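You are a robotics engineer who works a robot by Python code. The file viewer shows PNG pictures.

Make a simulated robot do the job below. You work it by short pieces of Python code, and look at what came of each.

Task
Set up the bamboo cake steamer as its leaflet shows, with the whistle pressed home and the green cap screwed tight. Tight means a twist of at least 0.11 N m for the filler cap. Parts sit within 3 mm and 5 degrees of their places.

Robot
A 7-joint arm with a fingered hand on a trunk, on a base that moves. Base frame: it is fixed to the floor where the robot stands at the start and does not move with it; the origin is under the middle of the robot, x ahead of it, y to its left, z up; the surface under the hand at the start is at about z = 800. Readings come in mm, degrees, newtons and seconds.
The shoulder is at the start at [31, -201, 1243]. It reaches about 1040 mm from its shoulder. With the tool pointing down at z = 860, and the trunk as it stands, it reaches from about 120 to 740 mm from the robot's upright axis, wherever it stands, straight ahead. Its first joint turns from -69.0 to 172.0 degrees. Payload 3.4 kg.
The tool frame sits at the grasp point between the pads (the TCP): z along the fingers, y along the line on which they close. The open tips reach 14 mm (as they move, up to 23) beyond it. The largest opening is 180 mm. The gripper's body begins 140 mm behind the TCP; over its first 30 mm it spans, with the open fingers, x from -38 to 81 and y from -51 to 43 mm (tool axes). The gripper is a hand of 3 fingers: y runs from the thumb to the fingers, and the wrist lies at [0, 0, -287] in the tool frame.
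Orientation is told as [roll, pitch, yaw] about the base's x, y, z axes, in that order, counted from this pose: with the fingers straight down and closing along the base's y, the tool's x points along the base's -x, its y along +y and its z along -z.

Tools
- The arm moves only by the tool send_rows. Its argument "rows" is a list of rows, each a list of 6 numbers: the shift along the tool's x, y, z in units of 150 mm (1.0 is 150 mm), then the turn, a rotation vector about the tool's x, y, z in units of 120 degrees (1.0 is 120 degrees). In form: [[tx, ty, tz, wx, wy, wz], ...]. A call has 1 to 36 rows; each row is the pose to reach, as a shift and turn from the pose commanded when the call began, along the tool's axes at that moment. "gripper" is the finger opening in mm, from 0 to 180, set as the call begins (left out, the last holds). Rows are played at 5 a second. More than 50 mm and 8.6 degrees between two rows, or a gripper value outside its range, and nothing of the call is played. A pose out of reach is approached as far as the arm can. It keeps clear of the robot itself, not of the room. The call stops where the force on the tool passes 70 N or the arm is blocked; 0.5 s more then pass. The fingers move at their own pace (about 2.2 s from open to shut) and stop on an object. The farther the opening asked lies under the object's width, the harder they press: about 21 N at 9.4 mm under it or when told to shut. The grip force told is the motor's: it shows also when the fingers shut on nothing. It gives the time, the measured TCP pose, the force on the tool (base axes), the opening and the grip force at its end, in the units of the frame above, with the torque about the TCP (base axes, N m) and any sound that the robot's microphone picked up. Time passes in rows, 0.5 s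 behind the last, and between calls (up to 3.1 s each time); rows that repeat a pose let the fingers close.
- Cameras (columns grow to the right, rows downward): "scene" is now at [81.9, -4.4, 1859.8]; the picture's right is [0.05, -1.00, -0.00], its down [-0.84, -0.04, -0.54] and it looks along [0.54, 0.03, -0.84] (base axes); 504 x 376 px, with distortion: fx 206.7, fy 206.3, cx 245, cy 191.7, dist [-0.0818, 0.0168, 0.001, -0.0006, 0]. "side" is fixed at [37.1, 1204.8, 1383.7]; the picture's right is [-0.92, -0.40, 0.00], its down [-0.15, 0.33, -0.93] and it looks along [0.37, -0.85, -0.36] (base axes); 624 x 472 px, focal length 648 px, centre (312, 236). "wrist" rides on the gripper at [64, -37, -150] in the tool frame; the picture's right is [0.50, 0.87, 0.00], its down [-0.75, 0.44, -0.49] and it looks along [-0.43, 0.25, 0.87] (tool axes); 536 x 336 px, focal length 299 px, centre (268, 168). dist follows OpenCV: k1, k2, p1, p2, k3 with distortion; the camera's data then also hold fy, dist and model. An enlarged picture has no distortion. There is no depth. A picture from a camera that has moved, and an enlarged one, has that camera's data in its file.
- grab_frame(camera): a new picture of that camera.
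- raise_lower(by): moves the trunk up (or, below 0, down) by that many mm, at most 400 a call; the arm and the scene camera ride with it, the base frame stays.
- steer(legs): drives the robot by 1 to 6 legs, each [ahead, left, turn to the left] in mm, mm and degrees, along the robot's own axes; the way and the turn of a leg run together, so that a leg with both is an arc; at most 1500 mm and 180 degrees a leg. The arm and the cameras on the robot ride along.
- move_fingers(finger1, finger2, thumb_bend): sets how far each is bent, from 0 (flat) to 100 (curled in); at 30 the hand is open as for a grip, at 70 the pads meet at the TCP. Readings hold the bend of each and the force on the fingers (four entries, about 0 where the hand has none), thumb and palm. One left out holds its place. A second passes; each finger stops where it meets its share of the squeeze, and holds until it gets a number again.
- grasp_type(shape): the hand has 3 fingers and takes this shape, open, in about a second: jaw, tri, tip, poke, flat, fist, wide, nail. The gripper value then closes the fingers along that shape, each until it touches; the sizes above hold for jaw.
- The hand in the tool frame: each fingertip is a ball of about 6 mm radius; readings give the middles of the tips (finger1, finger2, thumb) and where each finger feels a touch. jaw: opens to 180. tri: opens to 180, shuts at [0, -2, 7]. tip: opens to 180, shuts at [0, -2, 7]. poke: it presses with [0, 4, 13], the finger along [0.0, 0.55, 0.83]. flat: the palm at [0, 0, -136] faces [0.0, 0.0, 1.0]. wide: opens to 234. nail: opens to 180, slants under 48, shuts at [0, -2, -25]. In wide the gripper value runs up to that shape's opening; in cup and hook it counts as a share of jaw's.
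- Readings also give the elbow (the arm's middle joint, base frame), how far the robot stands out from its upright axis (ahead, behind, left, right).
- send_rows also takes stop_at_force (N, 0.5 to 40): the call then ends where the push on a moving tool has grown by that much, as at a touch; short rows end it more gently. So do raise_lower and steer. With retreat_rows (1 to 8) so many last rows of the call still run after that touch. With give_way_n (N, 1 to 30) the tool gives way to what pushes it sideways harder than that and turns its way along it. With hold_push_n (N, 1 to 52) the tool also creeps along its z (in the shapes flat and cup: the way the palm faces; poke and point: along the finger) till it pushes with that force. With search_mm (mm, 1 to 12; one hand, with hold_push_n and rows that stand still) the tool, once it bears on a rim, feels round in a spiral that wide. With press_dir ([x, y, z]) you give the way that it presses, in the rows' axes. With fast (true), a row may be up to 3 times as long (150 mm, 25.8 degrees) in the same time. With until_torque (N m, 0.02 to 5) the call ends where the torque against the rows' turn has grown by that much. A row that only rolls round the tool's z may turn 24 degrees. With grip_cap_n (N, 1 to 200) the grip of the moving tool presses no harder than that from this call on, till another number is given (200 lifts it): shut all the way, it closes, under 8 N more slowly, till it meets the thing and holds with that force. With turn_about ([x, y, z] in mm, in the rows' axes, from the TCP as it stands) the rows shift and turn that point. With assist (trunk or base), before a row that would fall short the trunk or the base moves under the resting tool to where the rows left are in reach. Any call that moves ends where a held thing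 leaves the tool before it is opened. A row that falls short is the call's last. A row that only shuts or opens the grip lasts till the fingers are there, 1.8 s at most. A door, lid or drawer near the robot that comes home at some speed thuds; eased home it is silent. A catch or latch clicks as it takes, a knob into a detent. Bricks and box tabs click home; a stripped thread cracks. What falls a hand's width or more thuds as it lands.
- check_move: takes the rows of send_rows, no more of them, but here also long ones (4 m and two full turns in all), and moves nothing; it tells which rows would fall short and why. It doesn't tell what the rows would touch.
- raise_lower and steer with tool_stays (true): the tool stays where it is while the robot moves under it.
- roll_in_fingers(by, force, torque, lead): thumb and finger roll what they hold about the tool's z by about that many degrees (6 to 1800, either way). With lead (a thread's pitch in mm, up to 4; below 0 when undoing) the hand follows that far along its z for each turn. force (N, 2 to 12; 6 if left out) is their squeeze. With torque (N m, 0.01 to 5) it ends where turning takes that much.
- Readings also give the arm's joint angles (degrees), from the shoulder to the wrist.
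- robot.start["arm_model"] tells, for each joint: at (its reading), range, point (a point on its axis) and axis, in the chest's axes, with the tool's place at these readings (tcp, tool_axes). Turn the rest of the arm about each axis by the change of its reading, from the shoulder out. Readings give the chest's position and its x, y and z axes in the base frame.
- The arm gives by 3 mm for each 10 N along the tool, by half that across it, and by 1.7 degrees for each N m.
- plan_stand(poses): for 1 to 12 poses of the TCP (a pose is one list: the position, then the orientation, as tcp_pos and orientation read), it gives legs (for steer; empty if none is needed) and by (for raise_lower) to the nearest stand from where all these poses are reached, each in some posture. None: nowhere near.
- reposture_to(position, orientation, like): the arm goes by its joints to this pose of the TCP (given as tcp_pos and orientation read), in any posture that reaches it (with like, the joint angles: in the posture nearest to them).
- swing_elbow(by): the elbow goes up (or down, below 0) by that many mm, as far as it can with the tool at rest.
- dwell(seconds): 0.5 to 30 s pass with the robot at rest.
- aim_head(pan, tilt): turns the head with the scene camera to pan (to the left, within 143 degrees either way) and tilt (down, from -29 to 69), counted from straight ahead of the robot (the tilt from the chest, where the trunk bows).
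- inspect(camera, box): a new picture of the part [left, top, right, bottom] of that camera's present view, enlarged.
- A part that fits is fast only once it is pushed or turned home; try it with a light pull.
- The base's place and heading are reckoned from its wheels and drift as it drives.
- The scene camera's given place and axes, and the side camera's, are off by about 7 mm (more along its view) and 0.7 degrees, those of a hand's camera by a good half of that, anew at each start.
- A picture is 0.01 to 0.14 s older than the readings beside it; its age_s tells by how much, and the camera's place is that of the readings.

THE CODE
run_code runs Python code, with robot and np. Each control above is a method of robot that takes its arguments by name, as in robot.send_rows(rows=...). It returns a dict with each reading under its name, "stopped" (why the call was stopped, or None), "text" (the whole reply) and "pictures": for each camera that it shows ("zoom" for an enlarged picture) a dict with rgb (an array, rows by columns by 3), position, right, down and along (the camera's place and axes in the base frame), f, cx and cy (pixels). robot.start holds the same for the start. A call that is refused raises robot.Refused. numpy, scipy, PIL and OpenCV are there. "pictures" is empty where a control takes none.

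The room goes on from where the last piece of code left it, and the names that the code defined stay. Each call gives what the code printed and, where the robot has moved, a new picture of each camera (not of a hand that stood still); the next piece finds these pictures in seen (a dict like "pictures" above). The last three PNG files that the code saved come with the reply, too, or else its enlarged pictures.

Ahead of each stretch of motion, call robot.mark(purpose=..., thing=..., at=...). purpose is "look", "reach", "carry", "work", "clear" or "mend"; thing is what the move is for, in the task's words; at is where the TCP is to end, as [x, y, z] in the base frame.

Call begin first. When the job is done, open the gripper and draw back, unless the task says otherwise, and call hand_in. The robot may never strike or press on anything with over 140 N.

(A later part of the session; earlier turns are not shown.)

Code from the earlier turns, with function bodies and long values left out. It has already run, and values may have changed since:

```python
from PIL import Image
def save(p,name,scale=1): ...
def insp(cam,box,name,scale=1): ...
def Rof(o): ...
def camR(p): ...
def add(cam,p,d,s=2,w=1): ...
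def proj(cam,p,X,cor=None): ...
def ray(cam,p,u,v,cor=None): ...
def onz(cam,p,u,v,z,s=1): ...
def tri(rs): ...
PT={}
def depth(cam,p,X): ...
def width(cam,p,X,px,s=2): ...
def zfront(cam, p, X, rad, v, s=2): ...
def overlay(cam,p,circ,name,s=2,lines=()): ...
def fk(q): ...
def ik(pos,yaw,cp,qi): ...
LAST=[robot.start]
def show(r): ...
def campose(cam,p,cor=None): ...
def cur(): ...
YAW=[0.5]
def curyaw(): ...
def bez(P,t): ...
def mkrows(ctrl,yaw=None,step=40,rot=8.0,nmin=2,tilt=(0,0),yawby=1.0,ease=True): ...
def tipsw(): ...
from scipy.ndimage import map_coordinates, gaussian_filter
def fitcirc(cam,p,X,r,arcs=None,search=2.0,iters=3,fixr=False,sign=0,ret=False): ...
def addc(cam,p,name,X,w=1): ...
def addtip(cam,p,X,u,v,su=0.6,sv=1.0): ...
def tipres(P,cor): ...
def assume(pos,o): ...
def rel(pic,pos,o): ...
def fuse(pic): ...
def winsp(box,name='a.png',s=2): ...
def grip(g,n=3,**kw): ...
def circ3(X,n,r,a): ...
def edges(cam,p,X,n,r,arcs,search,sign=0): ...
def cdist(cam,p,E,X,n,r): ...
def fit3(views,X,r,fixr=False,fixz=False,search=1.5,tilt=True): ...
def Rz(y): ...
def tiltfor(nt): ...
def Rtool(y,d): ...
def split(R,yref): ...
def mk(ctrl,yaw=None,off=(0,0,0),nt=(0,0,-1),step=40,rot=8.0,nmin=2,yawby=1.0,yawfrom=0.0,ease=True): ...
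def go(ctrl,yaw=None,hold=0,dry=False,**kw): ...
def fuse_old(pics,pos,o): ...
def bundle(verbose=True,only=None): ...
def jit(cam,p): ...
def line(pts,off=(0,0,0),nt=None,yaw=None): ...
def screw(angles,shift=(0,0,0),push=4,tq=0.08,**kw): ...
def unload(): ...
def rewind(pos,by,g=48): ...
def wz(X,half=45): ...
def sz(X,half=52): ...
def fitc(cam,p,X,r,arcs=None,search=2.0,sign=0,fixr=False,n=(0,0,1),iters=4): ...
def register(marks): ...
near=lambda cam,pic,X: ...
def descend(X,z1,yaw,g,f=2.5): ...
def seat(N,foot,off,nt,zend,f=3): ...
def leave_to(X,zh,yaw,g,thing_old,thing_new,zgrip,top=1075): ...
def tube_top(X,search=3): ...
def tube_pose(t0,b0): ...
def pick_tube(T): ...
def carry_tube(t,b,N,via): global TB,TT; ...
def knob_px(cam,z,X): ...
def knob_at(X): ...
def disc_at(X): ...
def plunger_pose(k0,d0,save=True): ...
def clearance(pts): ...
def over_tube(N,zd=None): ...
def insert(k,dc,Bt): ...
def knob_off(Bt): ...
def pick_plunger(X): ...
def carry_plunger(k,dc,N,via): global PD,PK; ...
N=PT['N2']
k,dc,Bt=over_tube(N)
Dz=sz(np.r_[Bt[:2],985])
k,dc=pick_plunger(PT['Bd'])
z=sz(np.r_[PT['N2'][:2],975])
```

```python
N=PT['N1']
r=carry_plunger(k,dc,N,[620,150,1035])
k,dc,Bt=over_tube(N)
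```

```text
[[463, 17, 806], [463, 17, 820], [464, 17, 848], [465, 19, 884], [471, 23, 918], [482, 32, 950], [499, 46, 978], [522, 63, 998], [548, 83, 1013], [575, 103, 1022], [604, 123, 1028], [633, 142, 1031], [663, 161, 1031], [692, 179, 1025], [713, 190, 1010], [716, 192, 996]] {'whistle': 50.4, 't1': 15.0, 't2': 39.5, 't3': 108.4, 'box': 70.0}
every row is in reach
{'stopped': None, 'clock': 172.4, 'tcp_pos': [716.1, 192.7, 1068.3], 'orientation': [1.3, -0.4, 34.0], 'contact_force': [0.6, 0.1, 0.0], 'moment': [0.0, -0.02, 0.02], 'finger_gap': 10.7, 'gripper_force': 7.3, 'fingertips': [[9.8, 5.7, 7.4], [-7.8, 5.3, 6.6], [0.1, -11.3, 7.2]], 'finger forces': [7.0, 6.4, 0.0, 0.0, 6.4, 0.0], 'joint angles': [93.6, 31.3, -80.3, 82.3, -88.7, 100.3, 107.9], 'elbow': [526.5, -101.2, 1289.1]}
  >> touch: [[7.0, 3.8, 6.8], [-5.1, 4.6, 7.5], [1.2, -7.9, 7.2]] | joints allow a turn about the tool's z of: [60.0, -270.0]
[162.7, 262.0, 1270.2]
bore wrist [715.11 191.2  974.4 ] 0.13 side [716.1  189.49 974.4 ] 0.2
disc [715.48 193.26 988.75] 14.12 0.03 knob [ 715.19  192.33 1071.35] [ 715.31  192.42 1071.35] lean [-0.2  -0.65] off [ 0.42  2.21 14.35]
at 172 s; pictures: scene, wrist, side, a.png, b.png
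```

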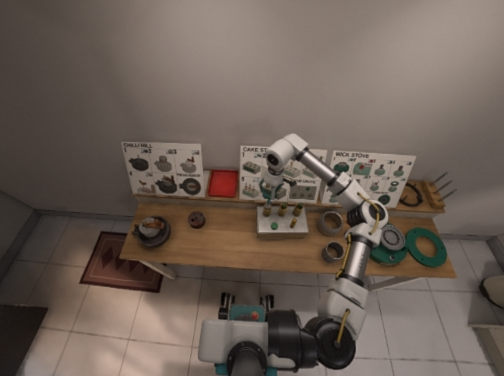

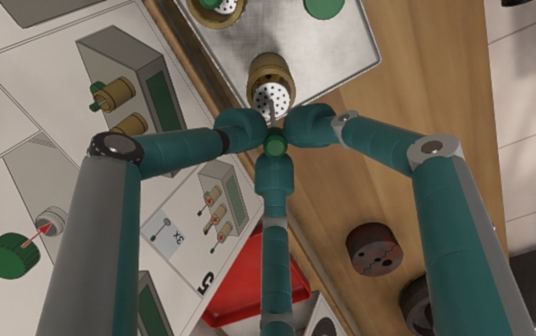

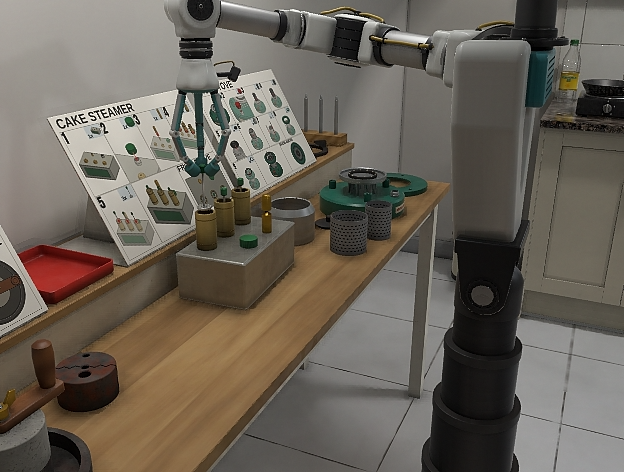

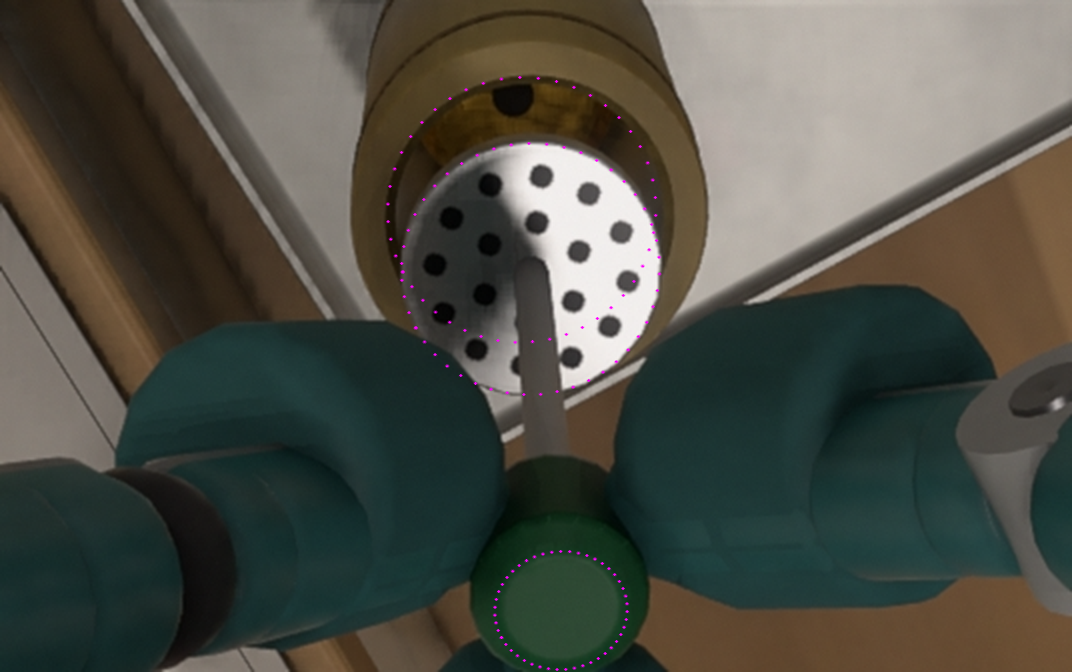

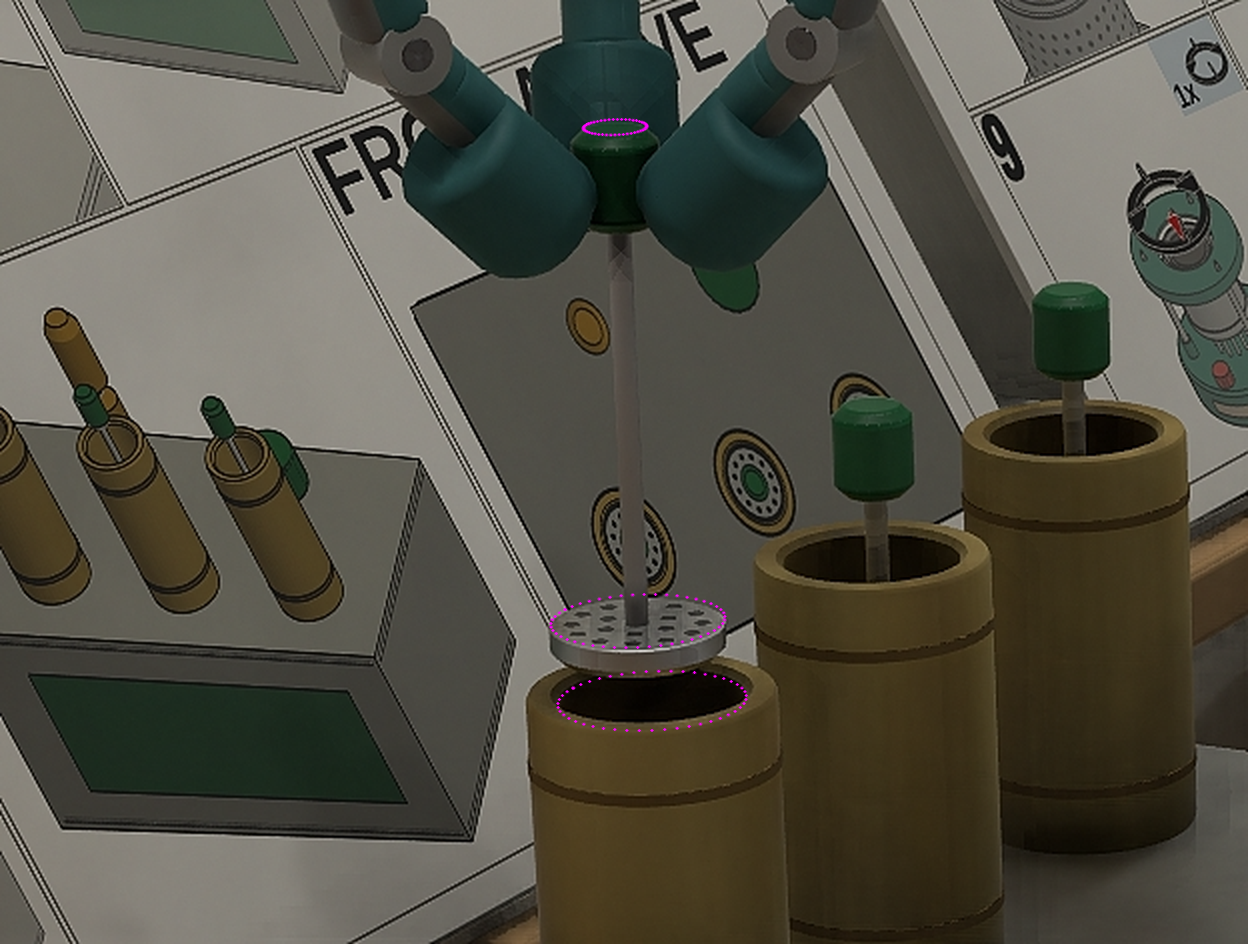

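```python
r=insert(k-[0,0,.4],dc-[0,0,.4],Bt)
e=knob_off(Bt)
Dz=sz(np.r_[Bt[:2],985]); overlay('side',Dz,[(np.r_[Bt[:2],1002.9],5),(np.r_[Bt[:2],975.9],20.4)],'b.png')
```

```text
{'stopped': "stopped in row 17: the force on the tool changed by as much as was asked; the commanded pose now lies on the row's line, as far along as the tool got", 'clock': 176.6, 'tcp_pos': [714.9, 191.0, 999.6], 'orientation': [1.2, 0.3, 34.0], 'contact_force': [-1.2, -0.4, 1.7], 'moment': [0.02, 0.0, -0.02], 'finger_gap': 9.5, 'gripper_force': 7.2, 'fingertips': [[9.8, 5.7, 7.4], [-9.1, 5.0, 7.1], [0.1, -11.3, 7.2]], 'finger forces': [6.6, 6.5, 0.1, 0.1, 6.3, 0.0], 'joint angles': [89.4, 31.9, -85.6, 83.3, -90.9, 93.3, 107.9], 'elbow': [523.7, -107.7, 1264.6]}
  >> touch: [[7.2, 4.3, 6.7], [-4.9, 2.1, 7.0], [0.7, -6.9, 6.9]] | joints allow a turn about the tool's z of: [60.0, -270.0]
disc top [713.44 191.67 919.93]
bore [ 1.13 -0.62  0.  ] knob wrist [-1.08  0.21 26.6 ] both [-0.94  0.13 27.09] z 1003.6928233754334
at 177 s; pictures: scene, wrist, side, a.png, b.png
```

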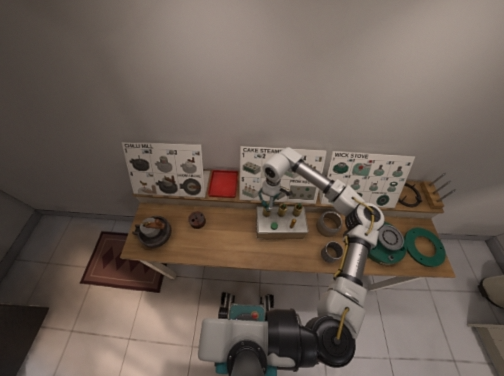

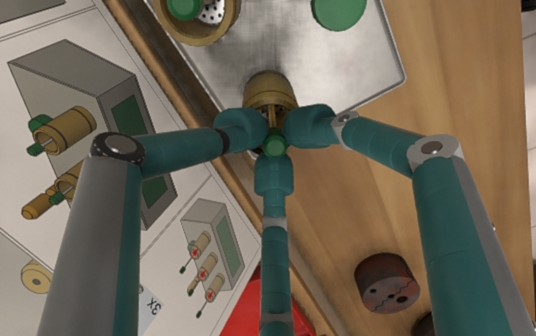

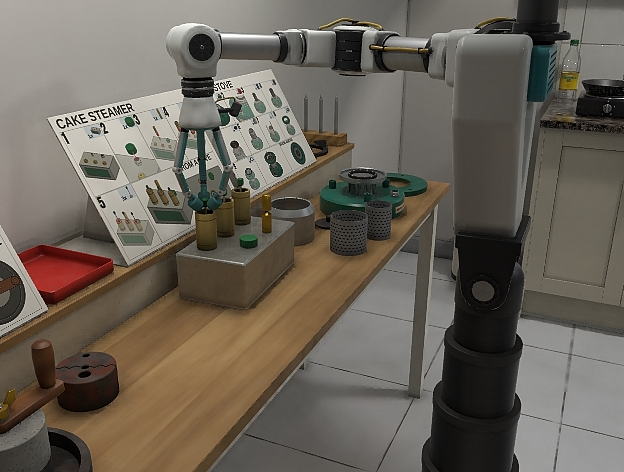

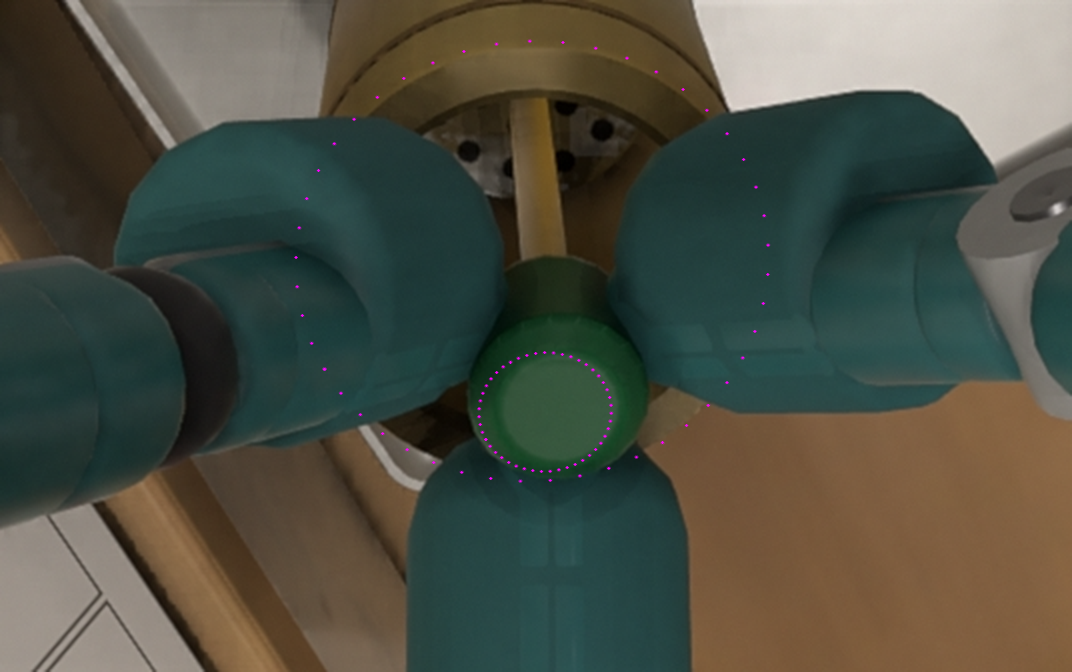

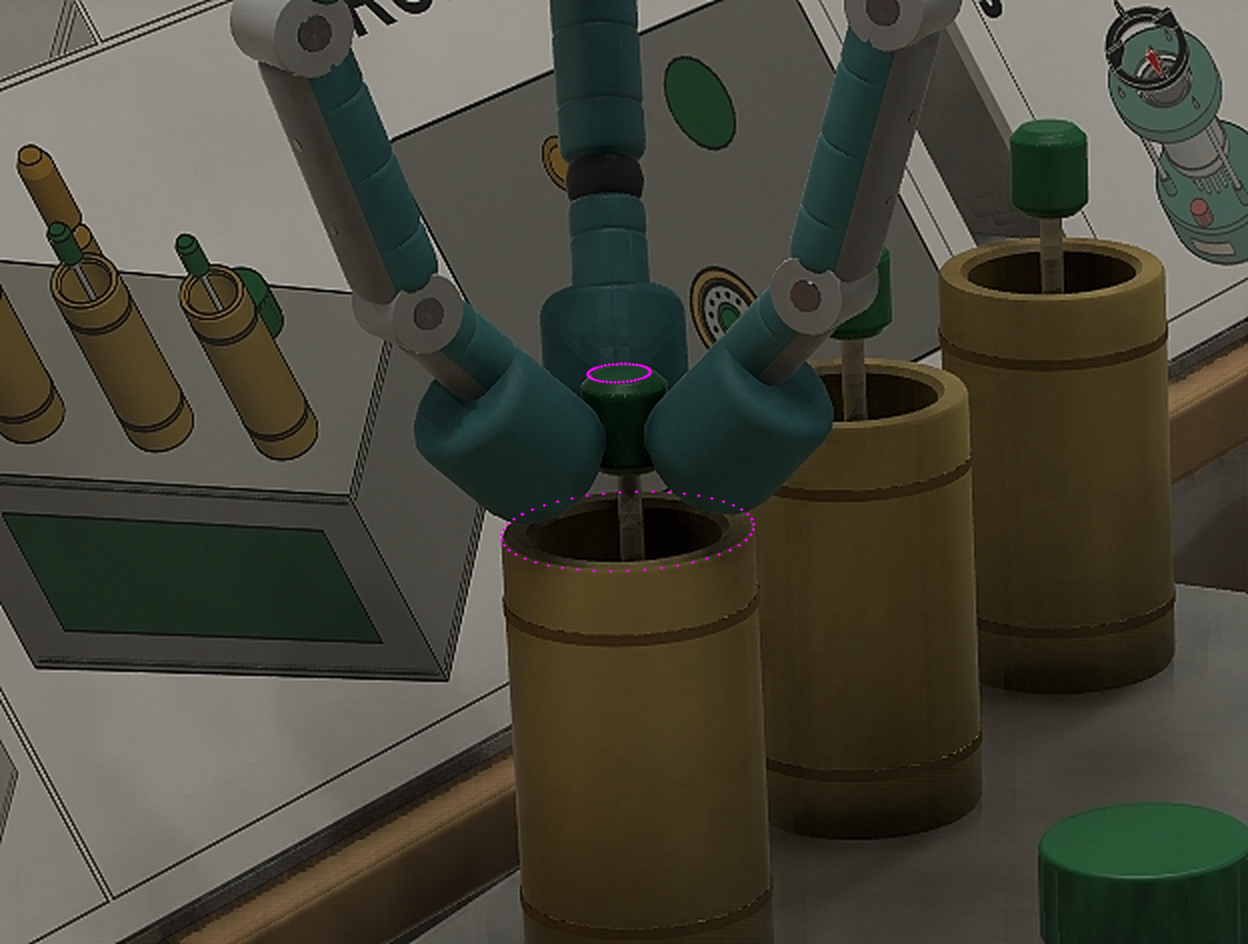

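```python
YAW[0]=34
robot.mark(purpose='clear',thing='plunger',at=[540,-20,1120])
r=grip(48,1)
p,R=cur()
path=[[p[0],p[1],1100],[p[0]-20,p[1]-20,1125],[540,-20,1120]]
rows,pts,ys=mk(path,yaw=20,yawfrom=0.2,step=38); print(np.round(pts).astype(int).tolist(),robot.check_move(rows=rows)['text'].split('\n')[0])
r=go(path,yaw=20,yawfrom=0.2,step=38)
exp=[(np.r_[PT[n][:2],1002.9],5) for n in ('N1','N2','N3')]+[(np.r_[PT[n][:2],975.9],20.4) for n in ('N1','N2','N3')]+[(np.r_[PT['P'][:2],984.2],6.6),(np.r_[PT['K'][:2],919.7],17.6)]
F1=insp('side',[170,165,310,271],'a.png'); overlay('side',F1,exp,'a.png')
F2=insp('scene',[250,192,320,244],'b.png'); overlay('scene',F2,exp,'b.png')
F3=wz(np.array([690,105,960.]),130); overlay('wrist',F3,exp,'c.png')
```

```text
{'stopped': None, 'clock': 178.0, 'tcp_pos': [714.9, 190.9, 999.2], 'orientation': [1.2, 0.3, 34.0], 'contact_force': [0.7, -0.1, 0.4], 'moment': [0.02, 0.0, 0.03], 'finger_gap': 47.3, 'gripper_force': 0.0, 'fingertips': [[26.2, 14.7, 7.4], [-25.7, 14.2, 6.6], [-0.1, -31.1, 8.1]], 'finger forces': [0.0, 0.1, 0.0, 0.1, 0.0, 0.1], 'joint angles': [89.4, 31.9, -85.6, 83.3, -90.9, 93.3, 107.9], 'elbow': [523.7, -107.7, 1264.6]}
  >> mean force: [-0.05, 0.15, 0.73] | joints allow a turn about the tool's z of: [60.0, -270.0]
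[[715, 191, 999], [715, 191, 1014], [713, 189, 1044], [703, 178, 1078], [685, 156, 1100], [662, 129, 1111], [639, 101, 1117], [615, 72, 1119], [592, 43, 1120], [568, 15, 1121], [549, -8, 1120], [540, -20, 1120]] every row is in reach
{'stopped': None, 'clock': 180.8, 'tcp_pos': [539.5, -21.5, 1122.2], 'orientation': [-0.4, 0.0, 20.0], 'contact_force': [0.2, 0.7, -0.1], 'moment': [0.0, -0.02, 0.01], 'finger_gap': 47.3, 'gripper_force': 0.1, 'fingertips': [[26.2, 14.7, 7.4], [-25.7, 14.2, 6.6], [-0.1, -31.1, 8.1]], 'finger forces': [0.0, 0.0, 0.1, 0.1, 0.0, 0.0], 'joint angles': [97.2, 70.9, -75.4, 116.4, -79.5, 107.3, 117.7], 'elbow': [336.4, -289.2, 1301.3]}
  >> joints allow a turn about the tool's z of: [50.0, -290.0]
at 181 s; pictures: scene, wrist, side, a.png, b.png, c.png
```

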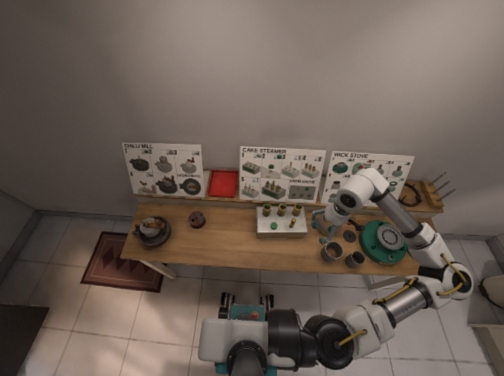

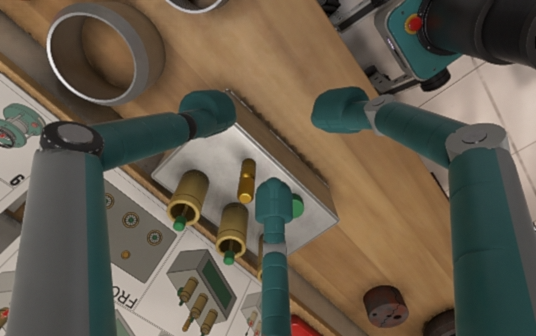

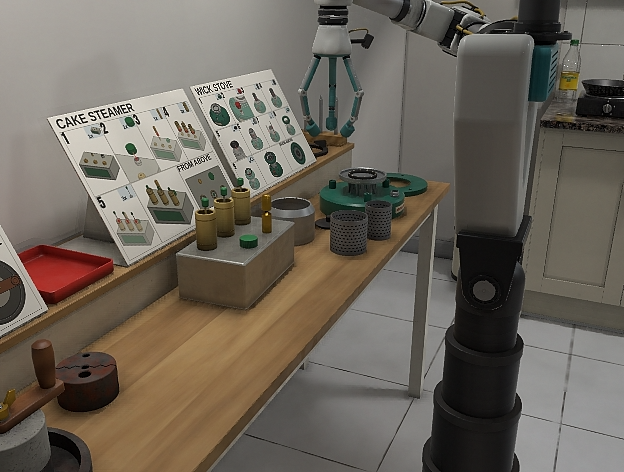

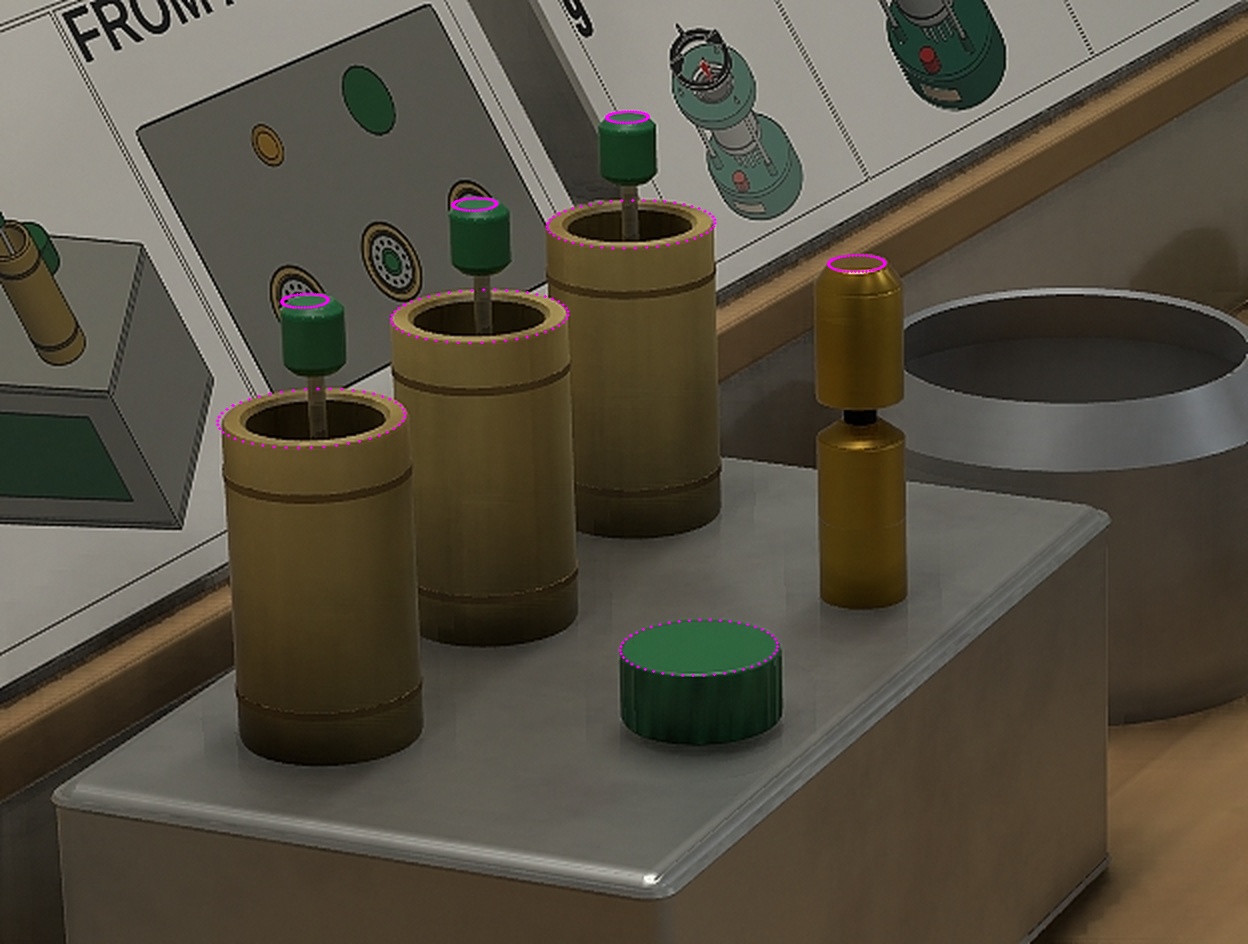

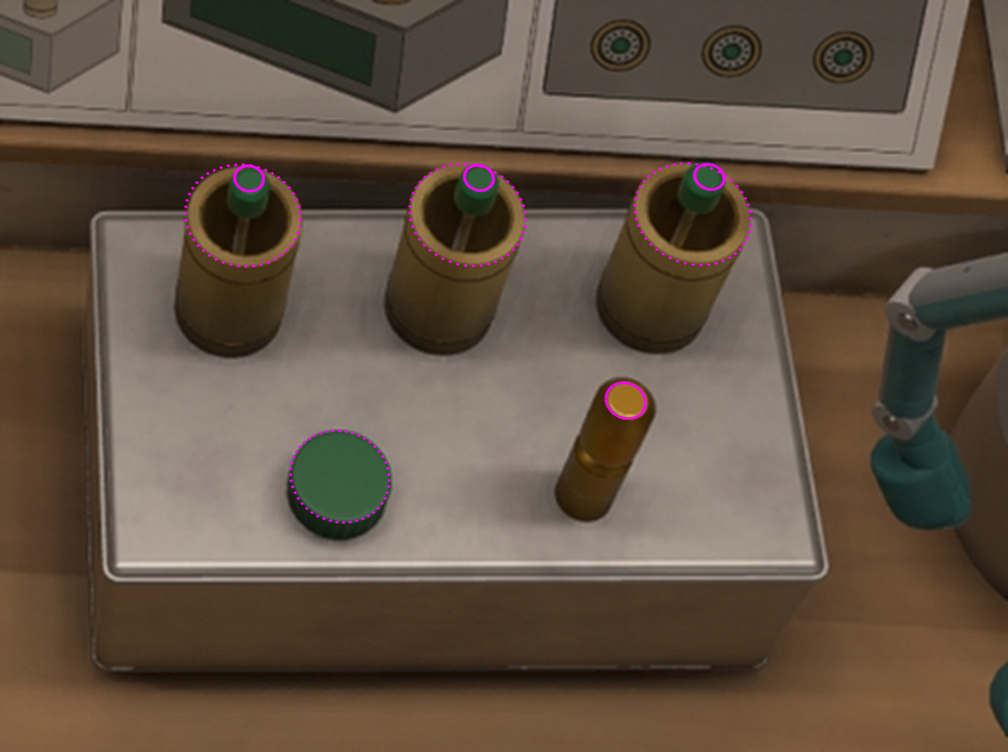

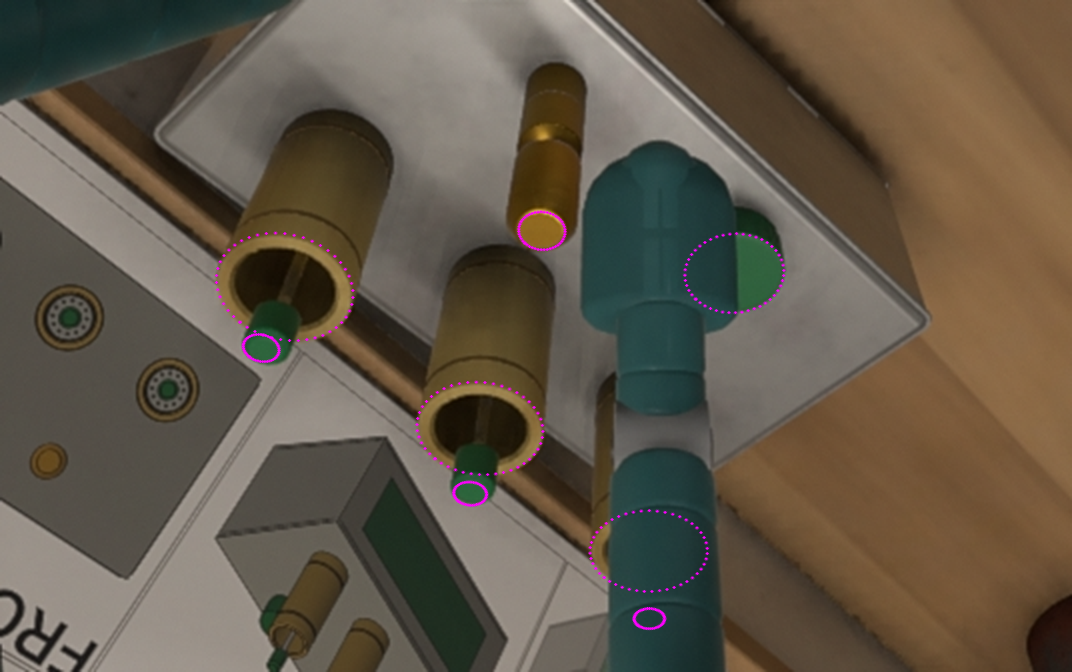

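```python
a=np.asarray(robot.start['pictures']['side']['rgb']).astype(float); b_=np.asarray(robot.grab_frame(camera='side')['pictures']['side']['rgb']).astype(float)
b_*=np.median(a)/np.median(b_)
d=np.abs(gaussian_filter(a,(1,1,0))-gaussian_filter(b_,(1,1,0))).max(2)
Image.fromarray(np.clip(d*5,0,255).astype(np.uint8)).resize((1248,944)).save('a.png')
```

```text
at 181 s; pictures: a.png
```

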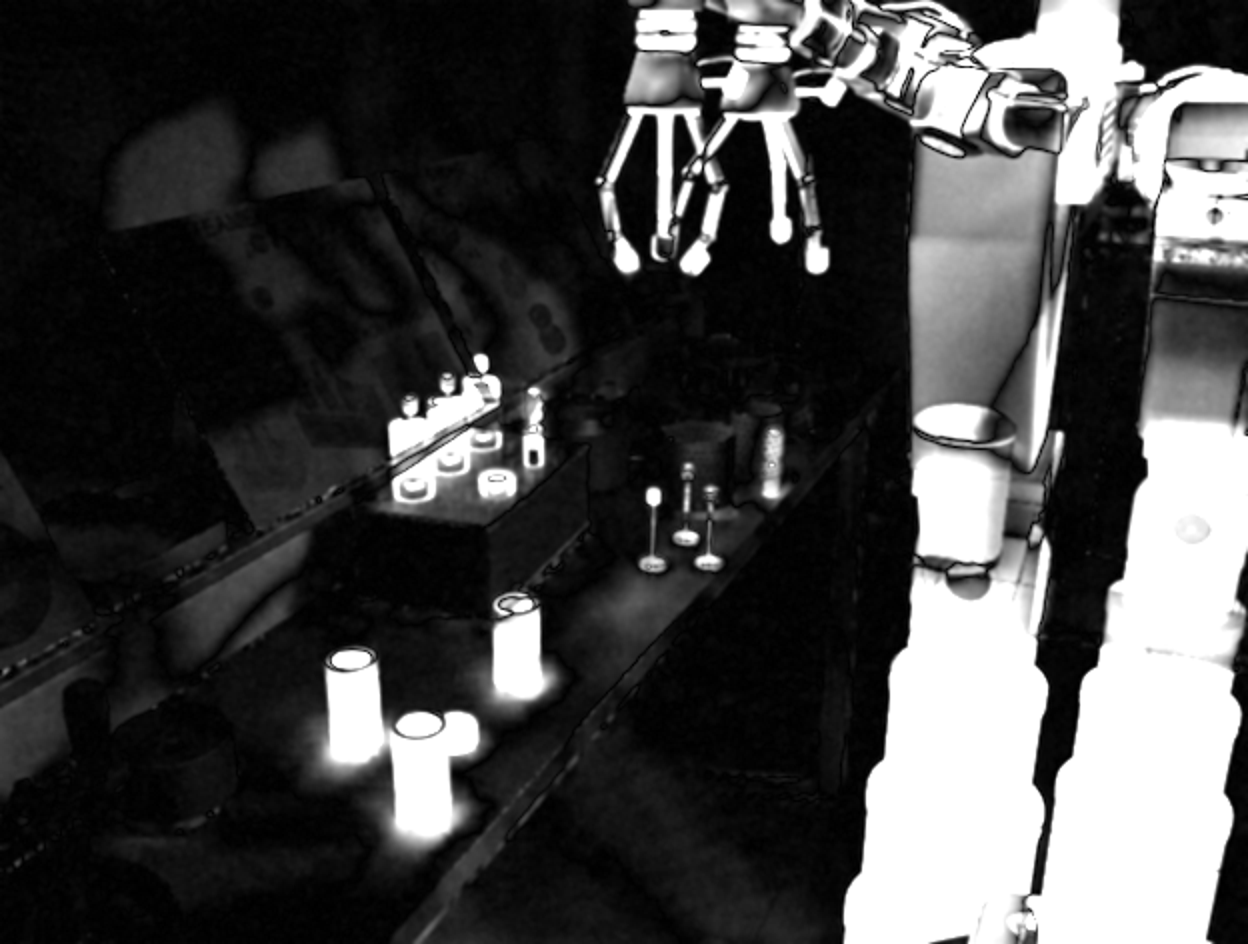

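Request:
hand_in()

```text
Handed in.
```

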